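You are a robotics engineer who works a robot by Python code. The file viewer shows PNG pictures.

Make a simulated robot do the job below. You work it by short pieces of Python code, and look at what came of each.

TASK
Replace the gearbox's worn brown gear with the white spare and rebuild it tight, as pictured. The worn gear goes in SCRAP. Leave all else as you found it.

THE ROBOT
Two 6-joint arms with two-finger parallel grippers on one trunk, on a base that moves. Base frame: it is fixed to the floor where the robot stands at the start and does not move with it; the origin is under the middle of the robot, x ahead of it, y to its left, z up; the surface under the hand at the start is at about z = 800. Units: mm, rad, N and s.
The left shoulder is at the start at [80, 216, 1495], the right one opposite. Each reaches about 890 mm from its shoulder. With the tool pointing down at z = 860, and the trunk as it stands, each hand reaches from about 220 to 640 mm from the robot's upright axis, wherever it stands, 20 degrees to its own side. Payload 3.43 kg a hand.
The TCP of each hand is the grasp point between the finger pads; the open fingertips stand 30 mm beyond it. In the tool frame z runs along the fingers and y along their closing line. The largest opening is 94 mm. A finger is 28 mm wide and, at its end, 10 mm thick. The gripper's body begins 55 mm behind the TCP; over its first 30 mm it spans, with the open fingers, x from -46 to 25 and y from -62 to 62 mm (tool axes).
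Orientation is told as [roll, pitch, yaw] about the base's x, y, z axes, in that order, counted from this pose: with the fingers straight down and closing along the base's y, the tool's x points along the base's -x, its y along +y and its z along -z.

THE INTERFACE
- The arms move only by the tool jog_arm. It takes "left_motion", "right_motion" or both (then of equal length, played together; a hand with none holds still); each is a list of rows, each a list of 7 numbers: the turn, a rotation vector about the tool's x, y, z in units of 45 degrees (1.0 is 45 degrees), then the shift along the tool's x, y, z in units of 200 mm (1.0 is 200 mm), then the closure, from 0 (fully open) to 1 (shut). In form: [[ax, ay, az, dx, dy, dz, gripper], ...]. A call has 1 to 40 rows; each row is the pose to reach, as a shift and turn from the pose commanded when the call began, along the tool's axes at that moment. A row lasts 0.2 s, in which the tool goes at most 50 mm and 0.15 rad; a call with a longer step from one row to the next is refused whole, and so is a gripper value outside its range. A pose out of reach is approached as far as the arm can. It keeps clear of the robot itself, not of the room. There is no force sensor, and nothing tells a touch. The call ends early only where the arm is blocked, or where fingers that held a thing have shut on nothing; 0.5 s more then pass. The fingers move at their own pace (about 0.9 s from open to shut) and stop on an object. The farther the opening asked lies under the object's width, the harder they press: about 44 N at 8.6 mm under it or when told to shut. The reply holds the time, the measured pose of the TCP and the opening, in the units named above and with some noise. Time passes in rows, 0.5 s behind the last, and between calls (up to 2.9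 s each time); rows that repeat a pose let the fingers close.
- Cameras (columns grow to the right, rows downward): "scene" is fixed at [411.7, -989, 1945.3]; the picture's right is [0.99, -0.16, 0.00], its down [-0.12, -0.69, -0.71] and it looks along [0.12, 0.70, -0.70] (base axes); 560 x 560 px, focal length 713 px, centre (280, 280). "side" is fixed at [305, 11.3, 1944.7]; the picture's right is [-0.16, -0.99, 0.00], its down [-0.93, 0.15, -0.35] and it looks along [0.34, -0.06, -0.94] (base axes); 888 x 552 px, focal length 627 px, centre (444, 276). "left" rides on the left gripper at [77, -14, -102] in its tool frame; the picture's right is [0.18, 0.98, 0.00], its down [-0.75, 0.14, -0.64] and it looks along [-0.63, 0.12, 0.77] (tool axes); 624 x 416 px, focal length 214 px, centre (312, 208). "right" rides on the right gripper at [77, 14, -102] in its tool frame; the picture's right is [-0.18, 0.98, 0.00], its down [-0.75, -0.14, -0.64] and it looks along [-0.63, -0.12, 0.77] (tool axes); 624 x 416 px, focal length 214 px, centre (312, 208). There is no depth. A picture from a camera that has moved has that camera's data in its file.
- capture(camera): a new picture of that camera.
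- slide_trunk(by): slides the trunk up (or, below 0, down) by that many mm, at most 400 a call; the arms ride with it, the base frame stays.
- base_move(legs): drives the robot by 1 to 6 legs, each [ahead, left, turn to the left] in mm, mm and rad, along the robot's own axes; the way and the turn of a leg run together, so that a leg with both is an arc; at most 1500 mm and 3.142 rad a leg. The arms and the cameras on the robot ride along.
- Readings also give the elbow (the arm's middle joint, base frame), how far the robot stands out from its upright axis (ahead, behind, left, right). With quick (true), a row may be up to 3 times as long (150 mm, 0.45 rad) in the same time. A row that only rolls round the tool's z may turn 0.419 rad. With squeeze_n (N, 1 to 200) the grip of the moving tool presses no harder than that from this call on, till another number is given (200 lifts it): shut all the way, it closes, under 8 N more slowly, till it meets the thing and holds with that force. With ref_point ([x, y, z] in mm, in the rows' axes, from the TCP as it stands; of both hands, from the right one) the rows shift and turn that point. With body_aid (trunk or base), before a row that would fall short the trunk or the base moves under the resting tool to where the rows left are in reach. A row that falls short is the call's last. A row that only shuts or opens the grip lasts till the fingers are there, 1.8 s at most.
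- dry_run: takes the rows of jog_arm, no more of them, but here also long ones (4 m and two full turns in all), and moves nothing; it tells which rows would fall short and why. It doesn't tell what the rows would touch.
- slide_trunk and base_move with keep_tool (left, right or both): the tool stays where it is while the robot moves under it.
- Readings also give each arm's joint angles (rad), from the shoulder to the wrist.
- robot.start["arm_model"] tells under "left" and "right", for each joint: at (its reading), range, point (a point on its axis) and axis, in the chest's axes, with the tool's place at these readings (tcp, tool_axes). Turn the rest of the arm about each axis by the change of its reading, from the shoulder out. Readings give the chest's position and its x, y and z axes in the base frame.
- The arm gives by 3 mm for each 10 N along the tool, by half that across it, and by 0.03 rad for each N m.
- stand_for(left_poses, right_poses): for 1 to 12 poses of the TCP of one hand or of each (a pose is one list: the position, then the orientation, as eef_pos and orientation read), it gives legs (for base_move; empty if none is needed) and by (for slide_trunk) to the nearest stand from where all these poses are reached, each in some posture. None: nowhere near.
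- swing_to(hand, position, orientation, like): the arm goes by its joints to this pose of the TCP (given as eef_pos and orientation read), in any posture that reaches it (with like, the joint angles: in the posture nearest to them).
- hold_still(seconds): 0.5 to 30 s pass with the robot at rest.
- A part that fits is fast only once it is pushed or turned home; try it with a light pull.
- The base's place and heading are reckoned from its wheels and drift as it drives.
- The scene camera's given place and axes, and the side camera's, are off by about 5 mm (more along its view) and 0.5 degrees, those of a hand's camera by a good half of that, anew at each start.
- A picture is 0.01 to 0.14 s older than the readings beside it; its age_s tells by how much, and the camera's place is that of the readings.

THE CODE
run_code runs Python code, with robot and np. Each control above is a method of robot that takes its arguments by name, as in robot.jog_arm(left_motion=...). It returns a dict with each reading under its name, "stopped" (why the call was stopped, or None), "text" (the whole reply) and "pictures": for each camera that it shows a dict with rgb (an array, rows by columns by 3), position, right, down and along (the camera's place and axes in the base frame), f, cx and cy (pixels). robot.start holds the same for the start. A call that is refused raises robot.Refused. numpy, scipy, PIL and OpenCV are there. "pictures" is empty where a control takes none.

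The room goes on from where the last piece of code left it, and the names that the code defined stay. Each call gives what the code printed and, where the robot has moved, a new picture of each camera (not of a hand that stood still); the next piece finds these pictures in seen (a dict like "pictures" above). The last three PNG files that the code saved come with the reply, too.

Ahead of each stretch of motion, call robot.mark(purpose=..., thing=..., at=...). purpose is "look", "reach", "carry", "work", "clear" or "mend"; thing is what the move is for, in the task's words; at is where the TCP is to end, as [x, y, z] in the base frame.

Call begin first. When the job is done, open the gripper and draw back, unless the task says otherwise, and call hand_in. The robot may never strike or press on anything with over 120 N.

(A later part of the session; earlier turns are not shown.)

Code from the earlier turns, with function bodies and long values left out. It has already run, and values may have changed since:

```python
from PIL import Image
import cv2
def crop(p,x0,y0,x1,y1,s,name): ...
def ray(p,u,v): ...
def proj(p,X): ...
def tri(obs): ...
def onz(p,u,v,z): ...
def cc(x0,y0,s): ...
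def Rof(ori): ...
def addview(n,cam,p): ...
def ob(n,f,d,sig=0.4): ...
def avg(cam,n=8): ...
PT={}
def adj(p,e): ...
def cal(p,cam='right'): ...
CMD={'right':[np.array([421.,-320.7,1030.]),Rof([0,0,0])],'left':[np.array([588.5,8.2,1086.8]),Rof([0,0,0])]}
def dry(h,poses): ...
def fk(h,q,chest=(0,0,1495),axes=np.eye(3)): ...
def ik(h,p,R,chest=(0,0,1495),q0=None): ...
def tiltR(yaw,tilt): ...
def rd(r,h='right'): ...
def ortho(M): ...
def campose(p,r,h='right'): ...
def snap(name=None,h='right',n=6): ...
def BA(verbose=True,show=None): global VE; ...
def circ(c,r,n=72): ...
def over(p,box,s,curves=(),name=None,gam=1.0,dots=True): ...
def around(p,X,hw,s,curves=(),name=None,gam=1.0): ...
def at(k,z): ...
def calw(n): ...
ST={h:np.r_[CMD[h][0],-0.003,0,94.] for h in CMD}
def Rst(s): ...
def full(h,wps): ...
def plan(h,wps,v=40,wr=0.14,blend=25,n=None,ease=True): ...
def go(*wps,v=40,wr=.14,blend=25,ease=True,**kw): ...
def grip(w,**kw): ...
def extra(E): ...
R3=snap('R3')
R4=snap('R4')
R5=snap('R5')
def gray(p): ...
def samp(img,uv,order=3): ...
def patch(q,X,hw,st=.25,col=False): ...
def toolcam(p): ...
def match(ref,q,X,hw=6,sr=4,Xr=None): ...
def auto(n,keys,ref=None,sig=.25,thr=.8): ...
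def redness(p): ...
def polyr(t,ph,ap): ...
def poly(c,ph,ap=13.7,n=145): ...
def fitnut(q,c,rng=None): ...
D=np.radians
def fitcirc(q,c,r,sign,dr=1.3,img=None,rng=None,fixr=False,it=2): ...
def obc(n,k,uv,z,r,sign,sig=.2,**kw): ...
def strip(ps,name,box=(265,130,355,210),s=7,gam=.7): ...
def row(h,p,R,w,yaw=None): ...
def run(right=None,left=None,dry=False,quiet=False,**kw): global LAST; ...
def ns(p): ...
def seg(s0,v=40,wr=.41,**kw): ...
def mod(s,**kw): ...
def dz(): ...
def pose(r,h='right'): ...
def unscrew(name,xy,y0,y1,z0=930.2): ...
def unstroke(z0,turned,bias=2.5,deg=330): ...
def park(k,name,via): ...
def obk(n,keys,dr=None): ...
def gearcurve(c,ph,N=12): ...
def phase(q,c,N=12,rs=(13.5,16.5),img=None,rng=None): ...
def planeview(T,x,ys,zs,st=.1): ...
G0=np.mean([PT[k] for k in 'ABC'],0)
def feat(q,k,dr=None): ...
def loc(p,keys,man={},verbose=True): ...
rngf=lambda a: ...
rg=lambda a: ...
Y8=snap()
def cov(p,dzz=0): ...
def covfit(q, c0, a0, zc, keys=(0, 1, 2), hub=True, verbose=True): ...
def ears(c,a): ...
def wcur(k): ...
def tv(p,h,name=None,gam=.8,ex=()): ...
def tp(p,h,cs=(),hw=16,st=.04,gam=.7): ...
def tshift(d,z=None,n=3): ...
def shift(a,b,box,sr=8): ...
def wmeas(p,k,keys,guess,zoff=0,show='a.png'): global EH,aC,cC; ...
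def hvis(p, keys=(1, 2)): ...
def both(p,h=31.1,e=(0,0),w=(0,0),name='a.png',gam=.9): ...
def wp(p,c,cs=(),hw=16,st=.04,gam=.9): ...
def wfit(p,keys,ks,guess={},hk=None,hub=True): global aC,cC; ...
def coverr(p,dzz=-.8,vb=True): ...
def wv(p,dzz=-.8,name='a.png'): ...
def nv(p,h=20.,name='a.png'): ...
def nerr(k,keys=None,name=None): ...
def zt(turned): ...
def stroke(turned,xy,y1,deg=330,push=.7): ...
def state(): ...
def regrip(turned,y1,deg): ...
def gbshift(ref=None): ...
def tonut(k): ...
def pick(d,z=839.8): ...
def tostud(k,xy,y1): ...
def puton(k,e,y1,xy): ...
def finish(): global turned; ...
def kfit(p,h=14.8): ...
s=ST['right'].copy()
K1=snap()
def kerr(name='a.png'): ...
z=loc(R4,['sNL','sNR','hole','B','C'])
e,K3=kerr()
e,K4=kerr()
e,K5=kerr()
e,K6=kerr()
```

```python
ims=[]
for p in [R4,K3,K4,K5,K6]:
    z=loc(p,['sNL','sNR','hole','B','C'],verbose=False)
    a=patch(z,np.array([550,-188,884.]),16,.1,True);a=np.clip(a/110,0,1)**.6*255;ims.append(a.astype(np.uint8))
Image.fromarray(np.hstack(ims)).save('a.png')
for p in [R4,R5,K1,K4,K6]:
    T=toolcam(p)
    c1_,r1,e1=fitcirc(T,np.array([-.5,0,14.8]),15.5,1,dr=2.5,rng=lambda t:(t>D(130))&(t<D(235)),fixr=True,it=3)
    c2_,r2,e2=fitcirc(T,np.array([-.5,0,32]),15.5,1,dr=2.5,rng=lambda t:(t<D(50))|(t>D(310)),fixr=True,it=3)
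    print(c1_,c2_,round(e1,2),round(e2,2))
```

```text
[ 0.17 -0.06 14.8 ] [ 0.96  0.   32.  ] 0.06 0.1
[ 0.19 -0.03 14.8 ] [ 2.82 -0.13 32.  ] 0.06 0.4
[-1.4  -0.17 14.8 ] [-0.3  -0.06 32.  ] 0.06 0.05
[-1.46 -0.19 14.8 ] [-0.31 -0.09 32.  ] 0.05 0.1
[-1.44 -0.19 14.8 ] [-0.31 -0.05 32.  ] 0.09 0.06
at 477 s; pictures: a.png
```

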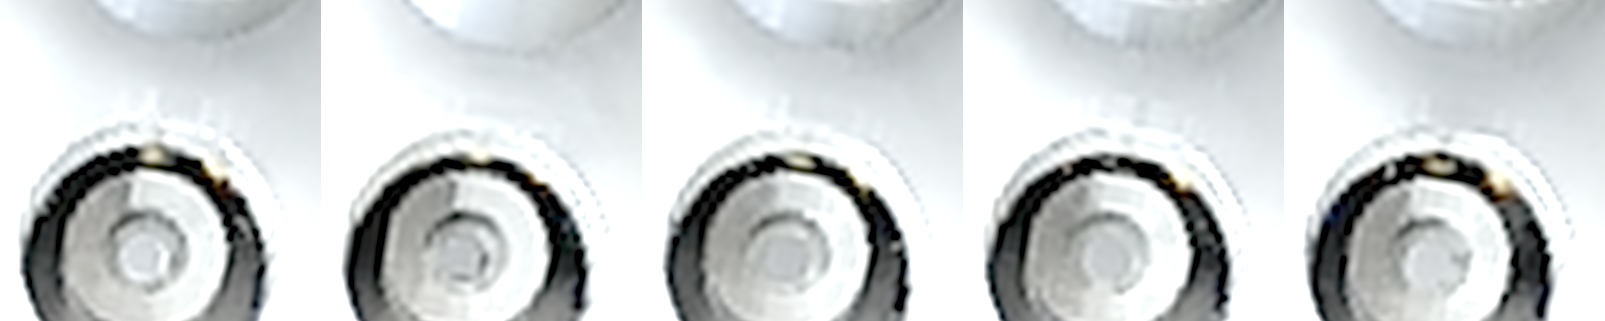

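```python
go(dict(z=945.7),v=1.5);e,K7=kerr()
```

```text
t 478.0 cmd [ 570.9 -189.7  945.7] 0.0 fk-cmd [-1.64 -1.26  0.71] eef-cmd [-2.4  0.1 -0.2] mrad [-0.1  0.1 -0.7] w 30.7 j7 -0.304 [129.8, 139.4, 1495.2]
vis tcp [ 569.47 -190.71  946.21] d [ 0.21  0.26 -0.2   0.45 -0.04 -0.27] {'sNL': [0.1, -0.1], 'sNR': [-0.0, 0.1], 'hole': [0.1, 0.0], 'B': [-0.1, 0.3], 'C': [0.0, -0.3]}
knob in tool [-1.47 -0.2 ] bottom - shaft top [ 0.53 -0.34 -8.38]
at 478 s; pictures: scene, right, side, a.png
```

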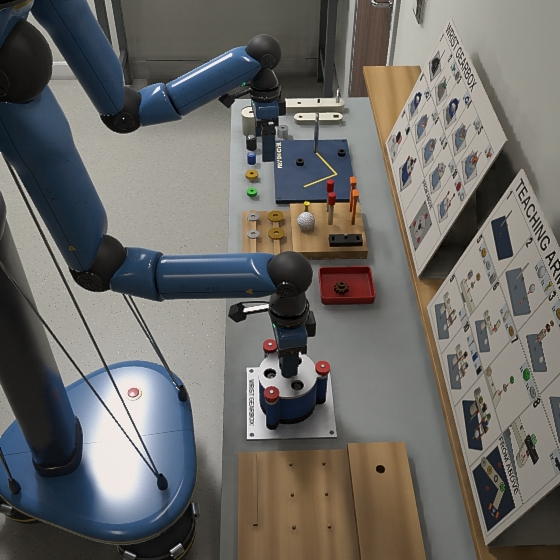

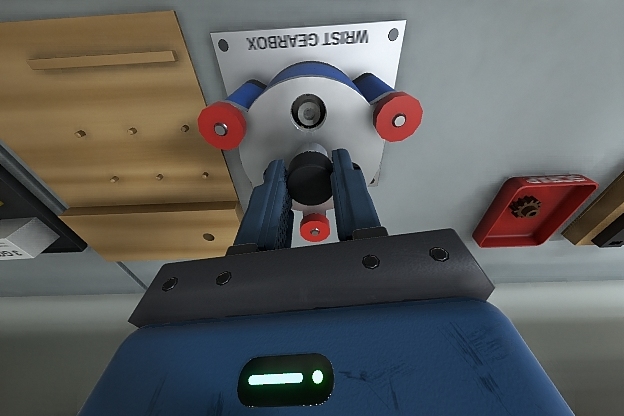

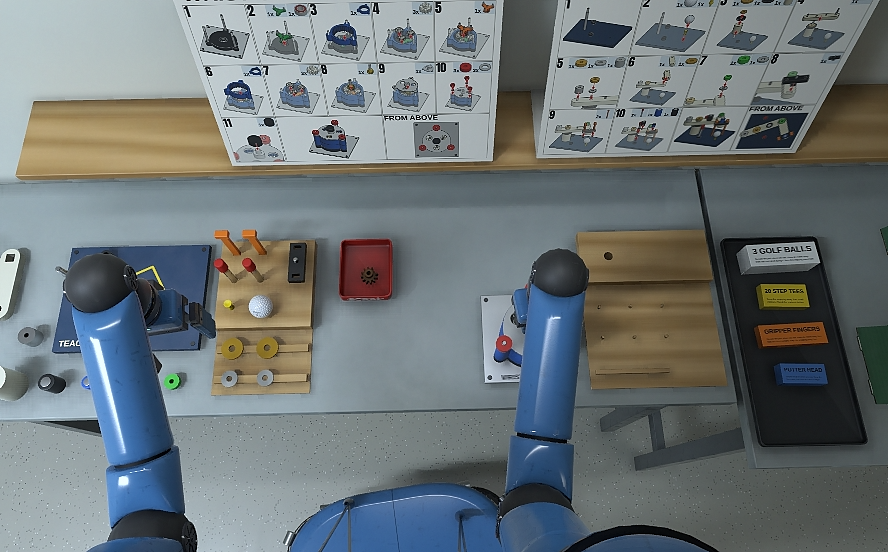

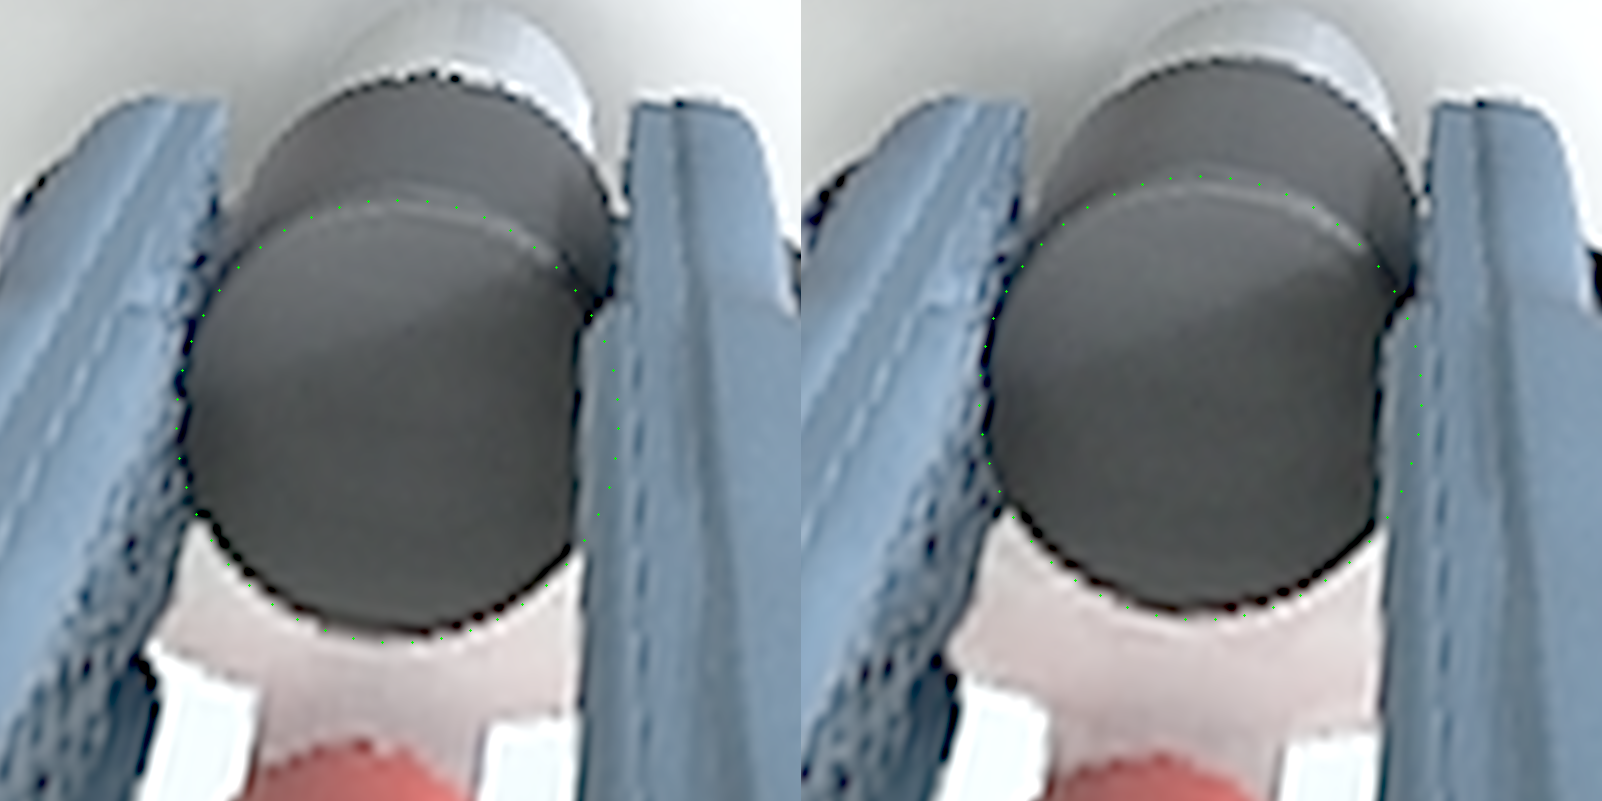

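```python
robot.mark(purpose='work',thing='black knob',at=[571,-189.7,941.5])
go(dict(p=(571.1,-189.6,957.5)),v=6);e,K8=kerr()
go(dict(z=948),v=4);e,K9=kerr();assert dz()<2
go(dict(z=931.5),v=3);e,K10=kerr()
```

```text
t 479.1 cmd [ 571.1 -189.6  957.5] 0.0 fk-cmd [-1.3  -1.11  0.95] eef-cmd [-0.1 -1.1  0.2] mrad [ 2.   0.4 -0.3] w 30.7 j7 -0.304 [130.2, 139.1, 1495.1]
vis tcp [ 569.53 -190.84  957.68] d [-0.27 -0.12 -0.77 -0.28 -0.07 -0.45] {'sNL': [-0.0, -0.0], 'sNR': [-0.2, 0.1], 'hole': [-0.0, 0.0], 'B': [-0.1, 0.1], 'C': [0.3, -0.3]}
knob in tool [-1.41 -0.21] bottom - shaft top [ 0.52 -0.43  3.1 ]
t 480.5 cmd [ 571.1 -189.6  948. ] 0.0 fk-cmd [-2.24 -0.82  0.97] eef-cmd [-1.3 -0.4 -0.4] mrad [ 2.3  1.4 -0.3] w 30.7 j7 -0.304 [130.1, 139.2, 1495.1]
vis tcp [ 568.75 -190.9   949.29] d [-0.11 -0.49  0.32 -0.67 -0.4  -0.12] {'sNL': [0.0, -0.0], 'sNR': [-0.2, 0.1], 'hole': [-0.1, 0.2], 'B': [-0.0, 0.1], 'C': [0.1, -0.2]}
knob in tool [-1.46 -0.2 ] bottom - shaft top [-0.23 -0.49 -5.3 ]
t 482.1 cmd [ 571.1 -189.6  931.5] 0.0 fk-cmd [-0.42 -1.81  8.12] eef-cmd [-1.2  0.5  9.6] mrad [ 0.2  1.  -0.7] w 30.7 j7 -0.304 [127.4, 140.3, 1494.8]
vis tcp [ 569.69 -190.64  941.02] d [-0.99  0.78  1.4  -0.1  -0.23 -0.4 ] {'sNL': [0.1, 0.1], 'sNR': [-0.3, 0.2], 'B': [0.2, 0.1], 'C': [-0.1, -0.3]}
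knob in tool [-1.45 -0.18] bottom - shaft top [  0.71  -0.26 -13.56]
at 482 s; pictures: scene, right, side, a.png
```

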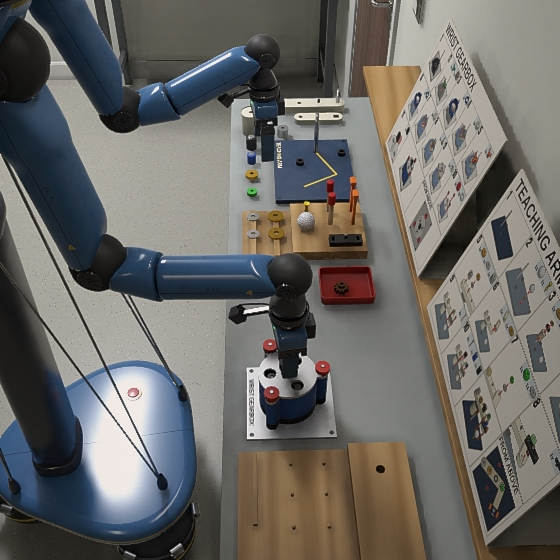

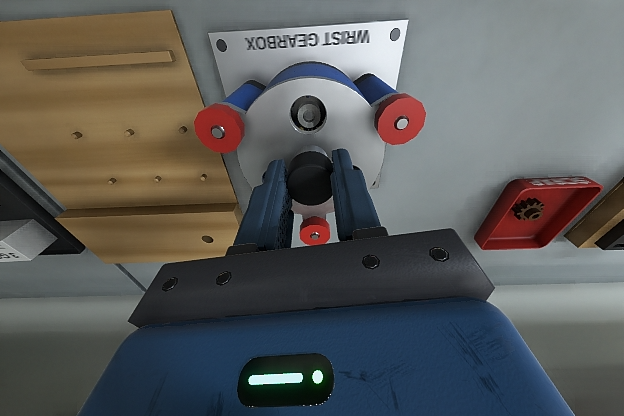

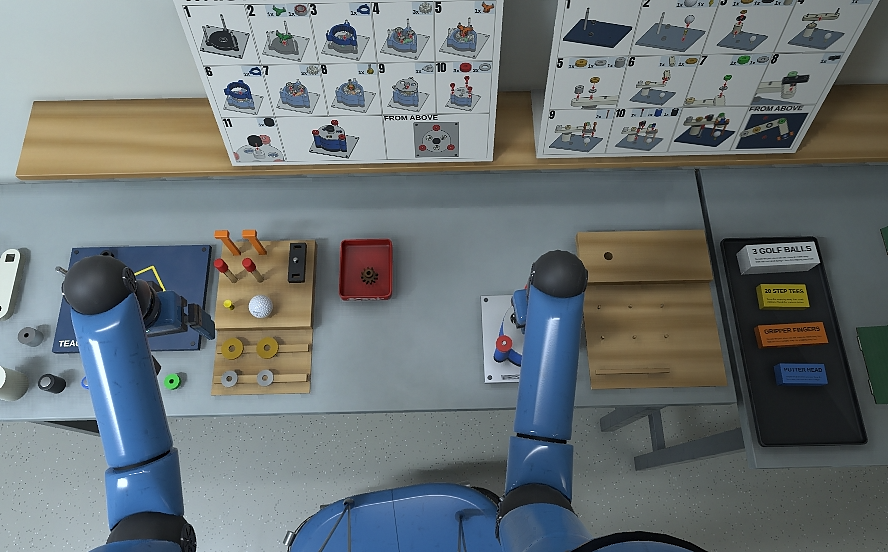

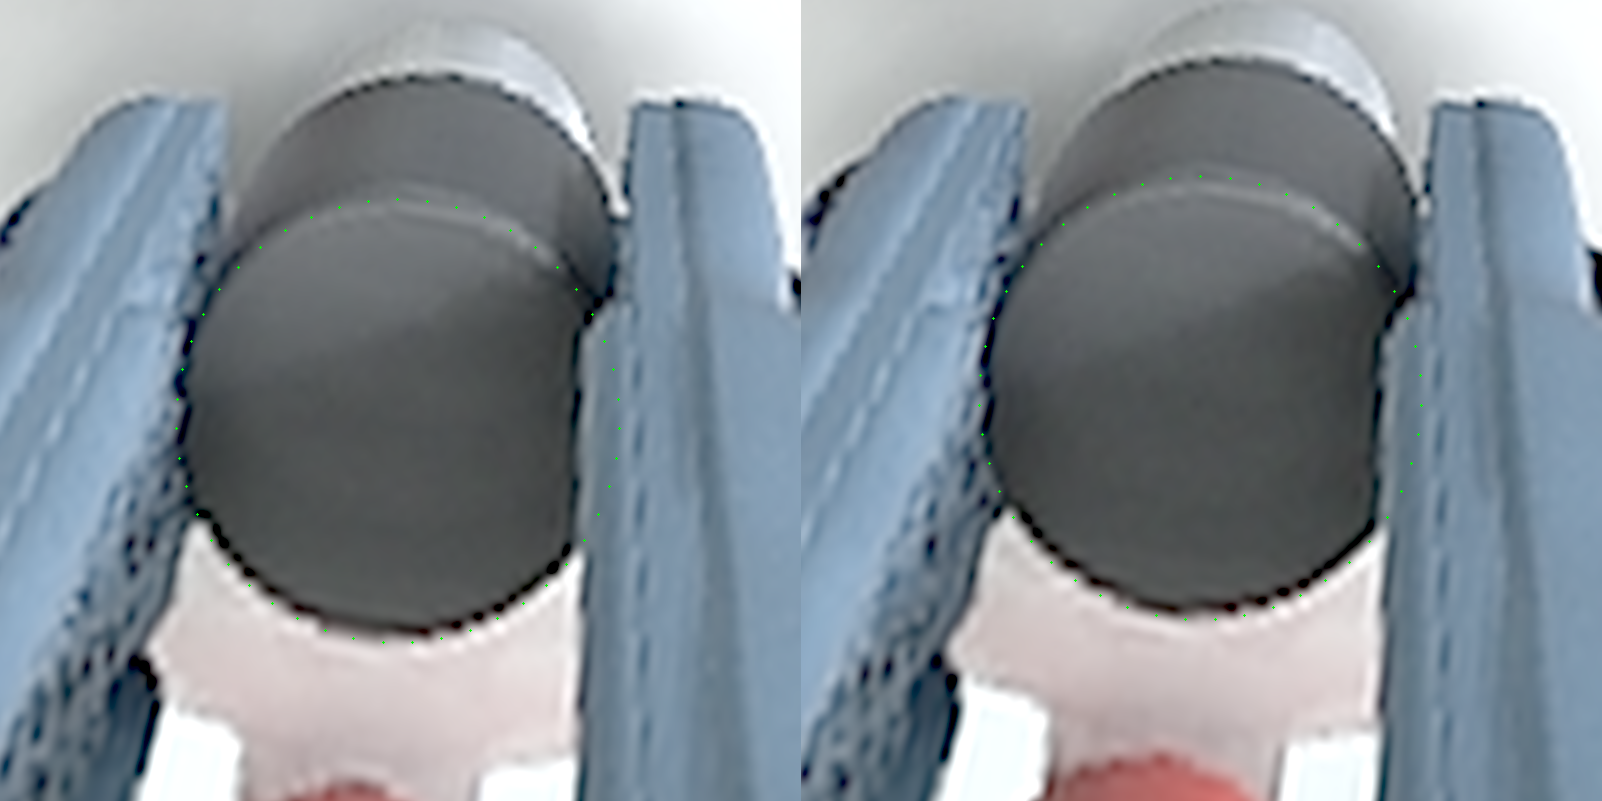

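```python
ims=[]
for p in [K4,K5,K6,K7,K9,K10]:
    z=loc(p,['sNL','sNR','hole','B','C'],verbose=False)
    c,r_,e_=fitcirc(z,np.array([537.6,-186.1,894.]),12.1,0,dr=1.5,it=3)
    a=patch(z,np.array([543,-187,881.]),13,.05,True);a=np.clip(a/90,0,1)**.7*255;ims.append(a.astype(np.uint8))
Image.fromarray(np.vstack([np.hstack(ims[:3]),np.hstack(ims[3:])])).save('a.png')
print({k:v for k,v in PT.items()})
for n_ in ['W1','Y8','Z0']:
    print(n_,globals()[n_]['tcp'])
q=cal(Y8);u,v=proj(q,np.r_[G0[:2],890]);print(u,v)
Image.fromarray((np.clip(Y8['rgb']/200,0,1)**.7*255).astype(np.uint8)).crop((int(u)-70,int(v)-60,int(u)+70,int(v)+60)).resize((1120,960),Image.BICUBIC).save('b.png')
```

```text
{'A': array([ 633.76, -199.52,  912.14]), 'B': array([ 546.71, -131.56,  912.57]), 'C': array([ 531.09, -240.87,  912.41]), 'K': array([ 570.23, -190.57,  927.59]), 'SP': array([ 515.58, -387.68,  825.37]), 'bFL': array([ 659.54, -314.41,  823.38]), 'hole': array([ 703.32, -375.43,  825.18]), 'p1': array([ 551.27, -328.79,  810.91]), 'p2': array([ 543.06, -388.43,  810.9 ]), 'p3': array([ 534.23, -447.39,  811.23]), 'p4': array([ 610.32, -337.06,  811.12]), 'p5': array([ 602.15, -396.75,  810.47]), 'p6': array([ 593.52, -456.21,  810.62]), 'sFL': array([ 660.48, -127.82,  806.07]), 'sFR': array([ 639.27, -275.91,  806.81]), 'sNL': array([ 511.93, -107.07,  806.96]), 'sNR': array([ 491.07, -255.39,  806.12]), 'tNL': array([ 461.85, -286.3 ,  803.93]), 'wB': array([ 590.68, -164.77,  894.27]), 'wN': array([ 537.78, -185.78,  893.71]), 'wR': array([ 582.86, -221.06,  894.09]), 'r1': array([ 467.27, -433.11,  810.93]), 'r2': array([ 474.63, -433.8 ,  811.89]), 'pinB': array([ 588.95, -167.23,  882.26]), 'pinN': array([ 540.89, -186.65,  882.52]), 'pinR': array([ 581.77, -218.42,  882.06]),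 'SH': array([ 570.4 , -190.56,  922.59])}
W1 [ 584.56 -172.22  922.43]
Y8 [ 584.11 -172.53  929.97]
Z0 [584.97  -1.78 852.74]
303.882439228378 135.93443457066564
at 482 s; pictures: a.png, b.png
```

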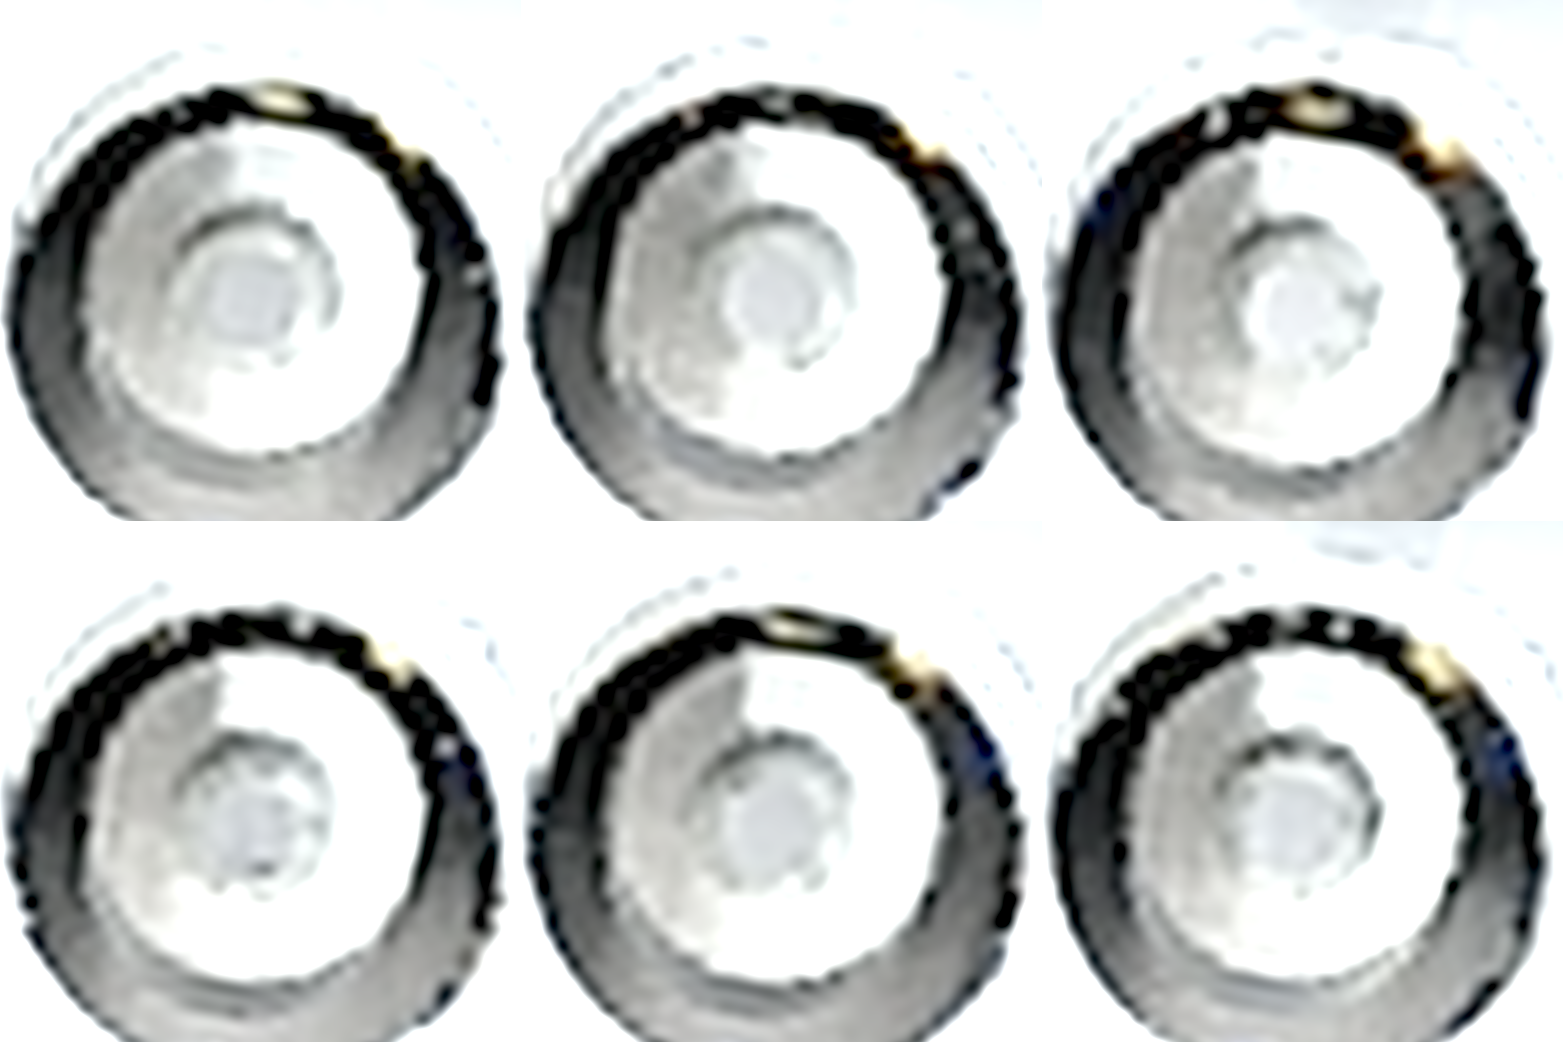

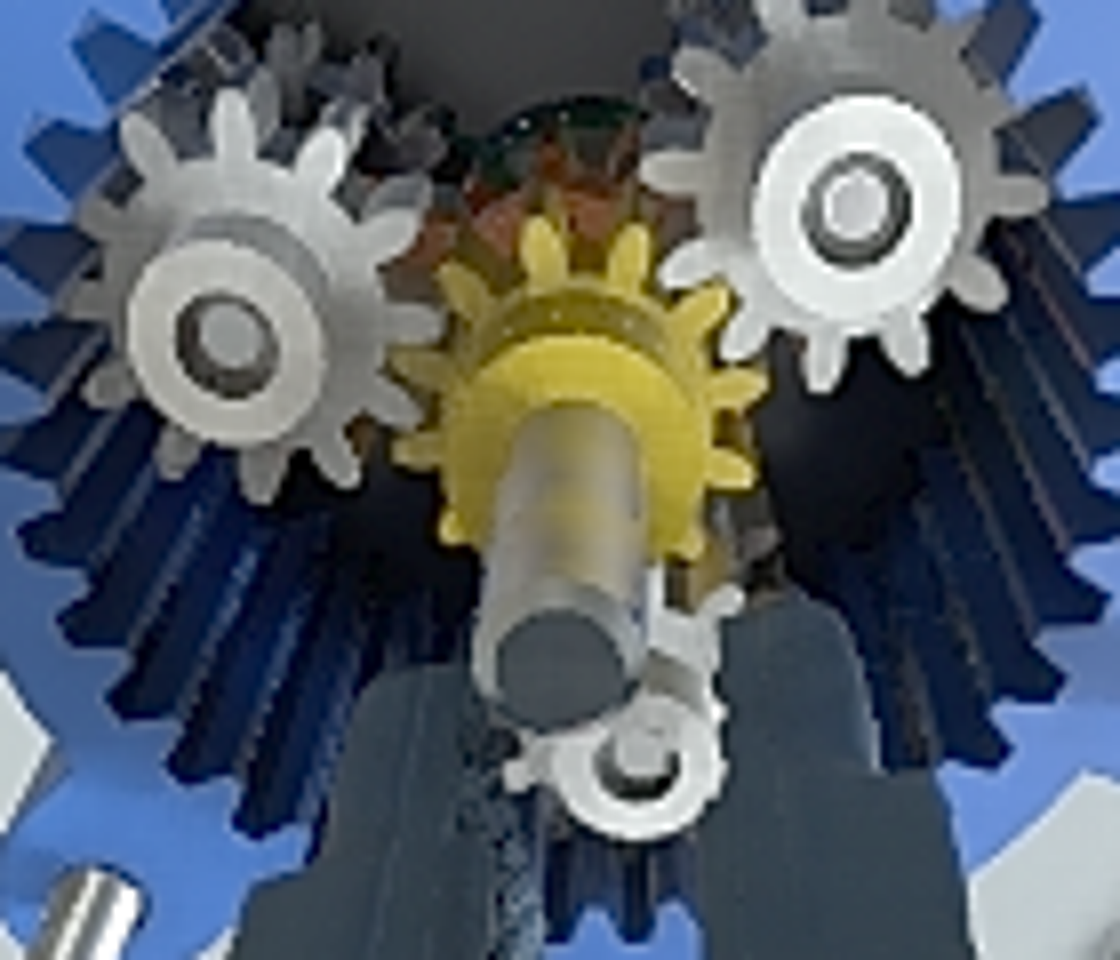

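```python
for n_ in ['Y8','W1','W0','Y3']:
    p=globals()[n_];z=loc(p,['sNL','sNR','hole','B','C','SH','pinN','pinR'],verbose=False)
    for zz in [880,883,886,889]:
        c,r_,e_=fitcirc(z,np.r_[PT['SH'][:2],zz],10,-1,dr=1.5,it=3,rng=lambda t:np.cos(t-np.arctan2(*(z['position'][:2]-PT['SH'][:2])[::-1]))>.35)
        print(n_,zz,c[:2]-PT['SH'][:2],round(r_,2),round(e_,2))
z=loc(Y8,['sNL','sNR','hole','B','C','SH','pinN','pinR'],verbose=False)
def wq(z,c,cs,hw=18,st=.07,gam=.8):
    a=patch(z,np.array(c,float),hw,st,True);a=(np.clip(a/np.percentile(a,98),0,1)**gam*255).astype(np.uint8).copy()
    for r in cs:
        for x,y,_ in circ((0,0,0),r,48): cv2.circle(a,(int(round((hw-y)/st)),int(round((hw-x)/st))),1,(255,0,255),-1)
    return a
Image.fromarray(np.hstack([wq(z,[*PT['SH'][:2],zz],[6,10]) for zz in (881,884,887)])).save('a.png')
```

```text
Y8 880 [2.07 1.19] 11.53 0.05
Y8 883 [1.18 0.55] 11.35 0.05
Y8 886 [ 0.26 -0.1 ] 11.15 0.04
Y8 889 [-0.67 -0.75] 10.93 0.05
W1 880 [1.76 1.16] 11.26 0.1
W1 883 [0.87 0.49] 11.1 0.1
W1 886 [-0.22 -0.25] 10.77 0.1
W1 889 [1.11 0.41] 13.06 0.22
W0 880 [ 0.62 -0.77] 11.45 0.06
W0 883 [ 0.3  -0.57] 11.25 0.08
W0 886 [-0.02 -0.37] 11.05 0.07
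W0 889 [-0.33 -0.19] 10.87 0.07
Y3 880 [1.62 1.11] 11.35 0.05
Y3 883 [0.78 0.48] 11.16 0.05
Y3 886 [-0.08 -0.15] 10.95 0.05
Y3 889 [-0.95 -0.8 ] 10.74 0.05
at 482 s; pictures: a.png
```

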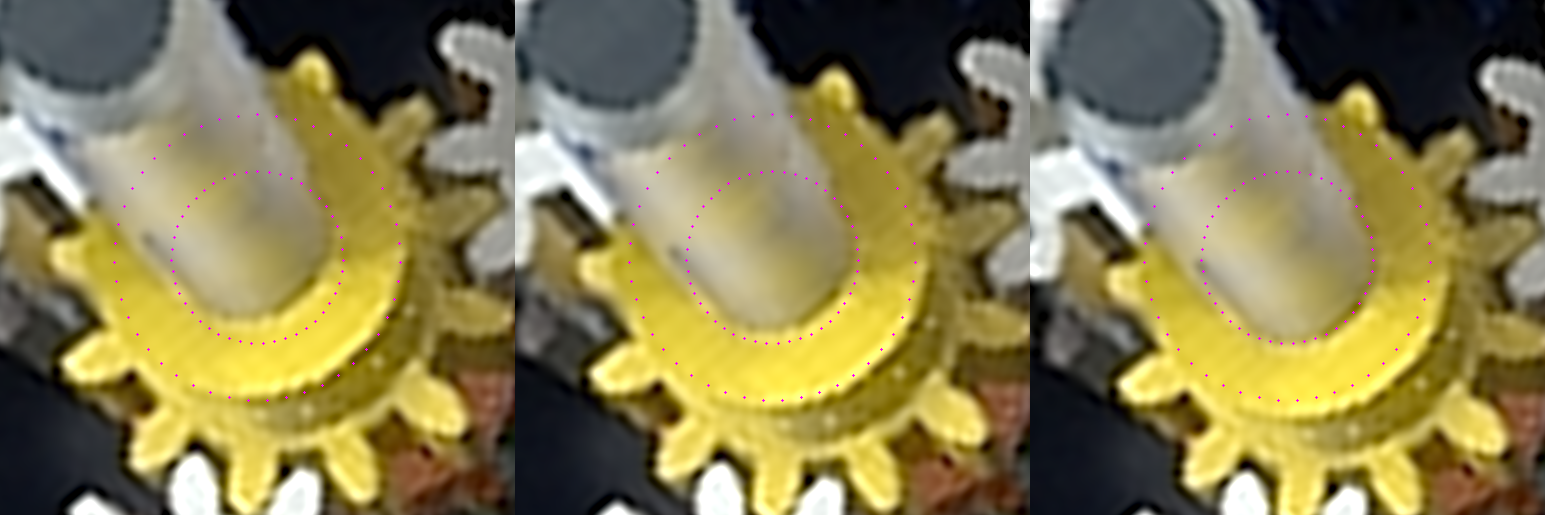

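```python
go(dict(z=941),dict(z=943.9),v=2.5,blend=1);e,K11=kerr()
go(dict(z=939),v=2);e,K12=kerr()
```

```text
t 484.0 cmd [ 571.1 -189.6  943.9] 0.0 fk-cmd [-1.97 -0.9  -1.  ] eef-cmd [-0.9 -0.1 -2. ] mrad [ 2.3  1.4 -0.4] w 30.7 j7 -0.304 [130.4, 138.8, 1494.3]
vis tcp [ 569.37 -191.03  942.88] d [ 0.25 -0.53 -0.02 -0.19  0.06 -0.31] {'sNL': [0.1, -0.0], 'sNR': [-0.2, 0.1], 'B': [-0.0, 0.2], 'C': [0.1, -0.2]}
knob in tool [-1.47 -0.17] bottom - shaft top [  0.39  -0.58 -11.71]
t 485.2 cmd [ 571.1 -189.6  939. ] 0.0 fk-cmd [-1.03 -1.2   2.1 ] eef-cmd [ 0.  -1.4  1.4] mrad [ 2.   0.4 -0.4] w 30.7 j7 -0.304 [129.4, 139.2, 1494.9]
vis tcp [ 569.53 -191.02  941.37] d [-0.54 -0.22  0.26 -0.63 -0.39 -0.17] {'sNL': [0.1, 0.0], 'sNR': [-0.2, 0.1], 'hole': [-0.0, 0.2], 'B': [0.0, 0.1], 'C': [0.1, -0.2]}
knob in tool [-1.46 -0.16] bottom - shaft top [  0.59  -0.58 -13.22]
at 485 s; pictures: scene, side, a.png
```

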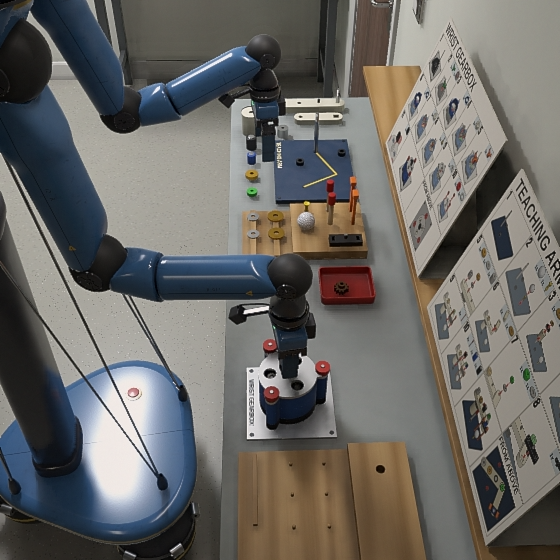

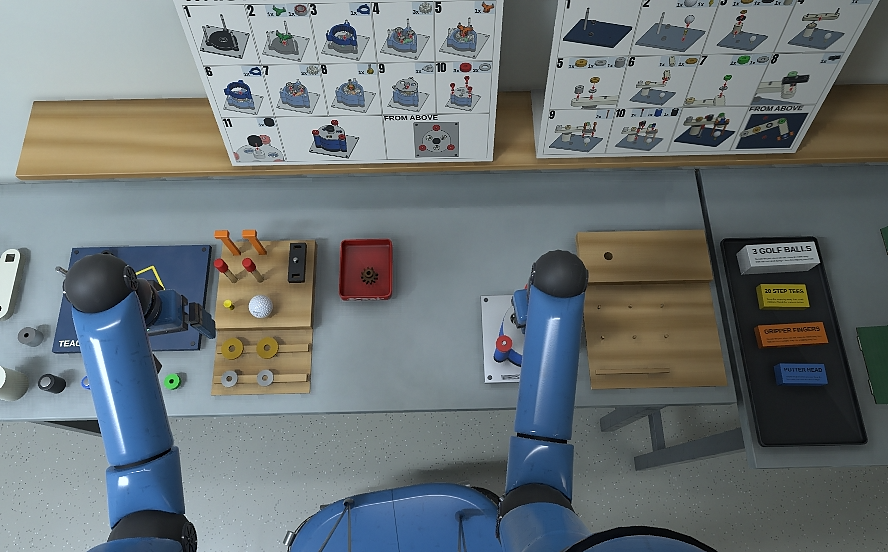

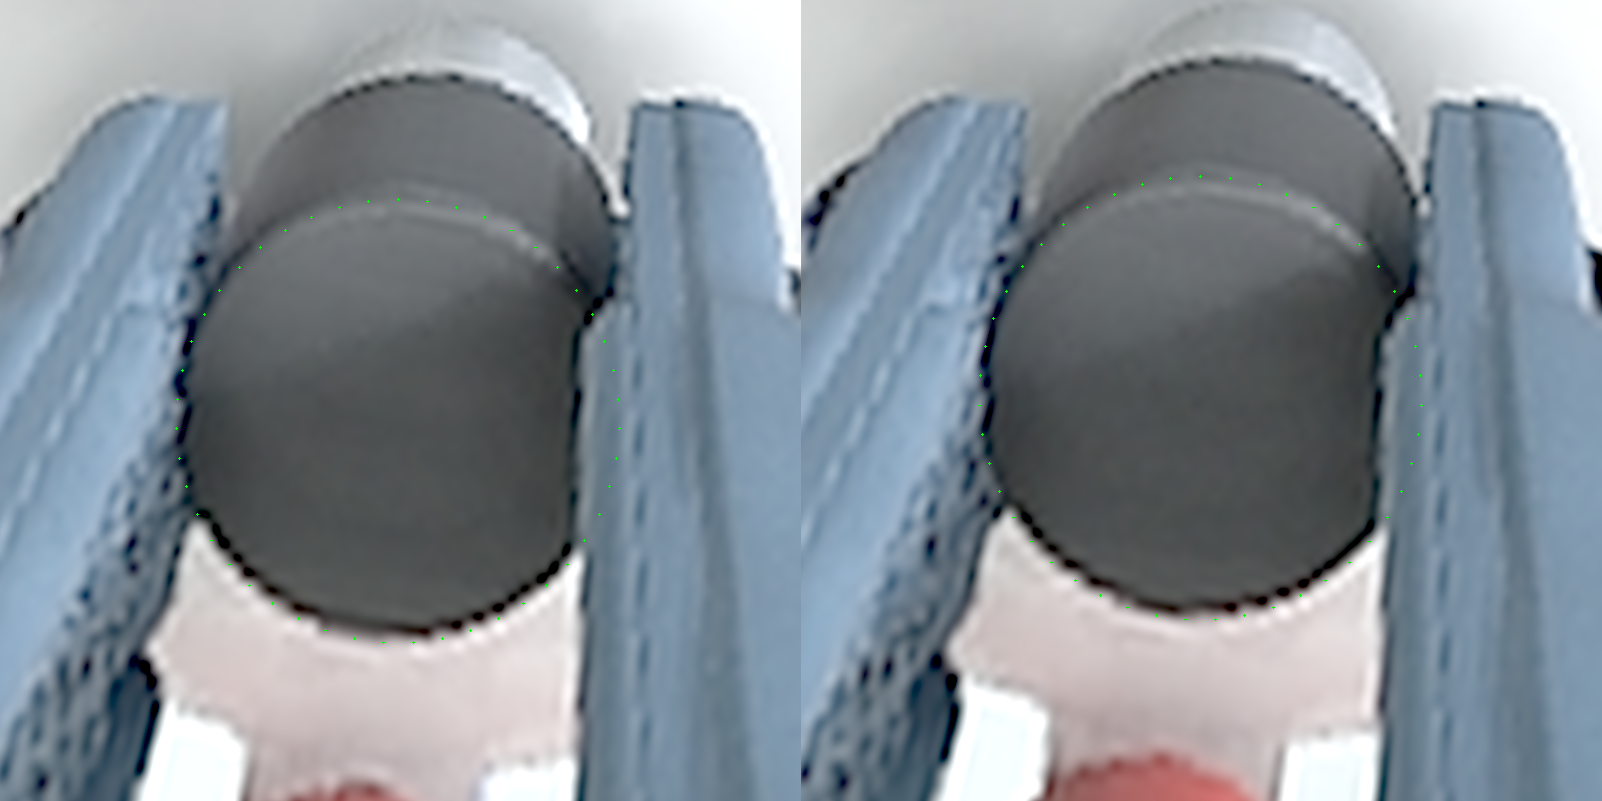

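```python
robot.mark(purpose='clear',thing='black knob',at=[500,-370,1030])
s=mod(ST['right'],z=940.6);run([s,mod(s,w=50)])
K13=snap(n=10)
go(dict(z=1000),dict(p=(500,-370,1030),w=94),v=35,blend=25)
F0=snap(n=8);FS=avg('side');FC=avg('scene')
def big(p,box,s): return np.array(Image.fromarray(np.clip(p['rgb'],0,255).astype(np.uint8)).crop(box).resize(((box[2]-box[0])*s,(box[3]-box[1])*s),Image.BICUBIC))
s0=robot.start['pictures']['side'];c0_=robot.start['pictures']['scene']
Image.fromarray(np.vstack([np.hstack([big(s0,(470,270,590,390),5),big(FS,(470,270,590,390),5)]),np.hstack([big(c0_,(232,325,352,445),5),big(FC,(232,325,352,445),5)])])).save('a.png')
Image.fromarray(np.vstack([big(s0,(0,160,888,480),2),big(FS,(0,160,888,480),2)])).save('b.png')
ims=[]
for p in (R3,K13):
    z=loc(p,['sNL','sNR','hole','B','C']);c,r_,e_=fitcirc(z,np.array([570.4,-190.6,927.4]),15.5,1,dr=2.5,rng=lambda t:(t<D(50))|(t>D(310)),fixr=True,it=3);print('knob top',c)
    ims.append(wq(z,[570.4,-190.6,927.4],[15.5],hw=30,st=.09,gam=.5))
Image.fromarray(np.hstack(ims)).save('c.png')
```

```text
t 486.2 cmd [ 571.1 -189.6  940.6] 0.0 fk-cmd [-2.32 -1.22 -0.05] eef-cmd [-2.3  0.  -0.3] mrad [-0.1  0.1 -0.7] w 49.7 j7 -0.304 [130.4, 138.9, 1494.4]
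t 488.7 cmd [ 500. -370. 1030.] 0.0 fk-cmd [-1.83  0.18  0.73] eef-cmd [-0.7 -0.2  0. ] mrad [-2.3 -2.1  1.3] w 91.5 j7 -0.791 [130.5, 138.8, 1494.4]
vis tcp [ 570.82 -190.66  943.2 ] d [ 0.15 -0.01  0.41 -0.16 -0.18  0.63] {'sNL': [0.1, -0.1], 'sNR': [-0.1, 0.1], 'hole': [0.1, 0.2], 'B': [-0.0, 0.2], 'C': [0.0, -0.2]}
knob top [ 571.02 -190.73  927.4 ]
vis tcp [ 568.93 -190.75  940.94] d [ 0.15  0.07  0.4  -0.09 -0.19 -0.12] {'sNL': [0.1, -0.0], 'sNR': [-0.1, 0.1], 'hole': [0.0, 0.2], 'B': [-0.0, 0.2], 'C': [0.0, -0.2]}
knob top [ 570.22 -191.01  927.4 ]
at 489 s; pictures: scene, right, side, a.png, b.png, c.png
```

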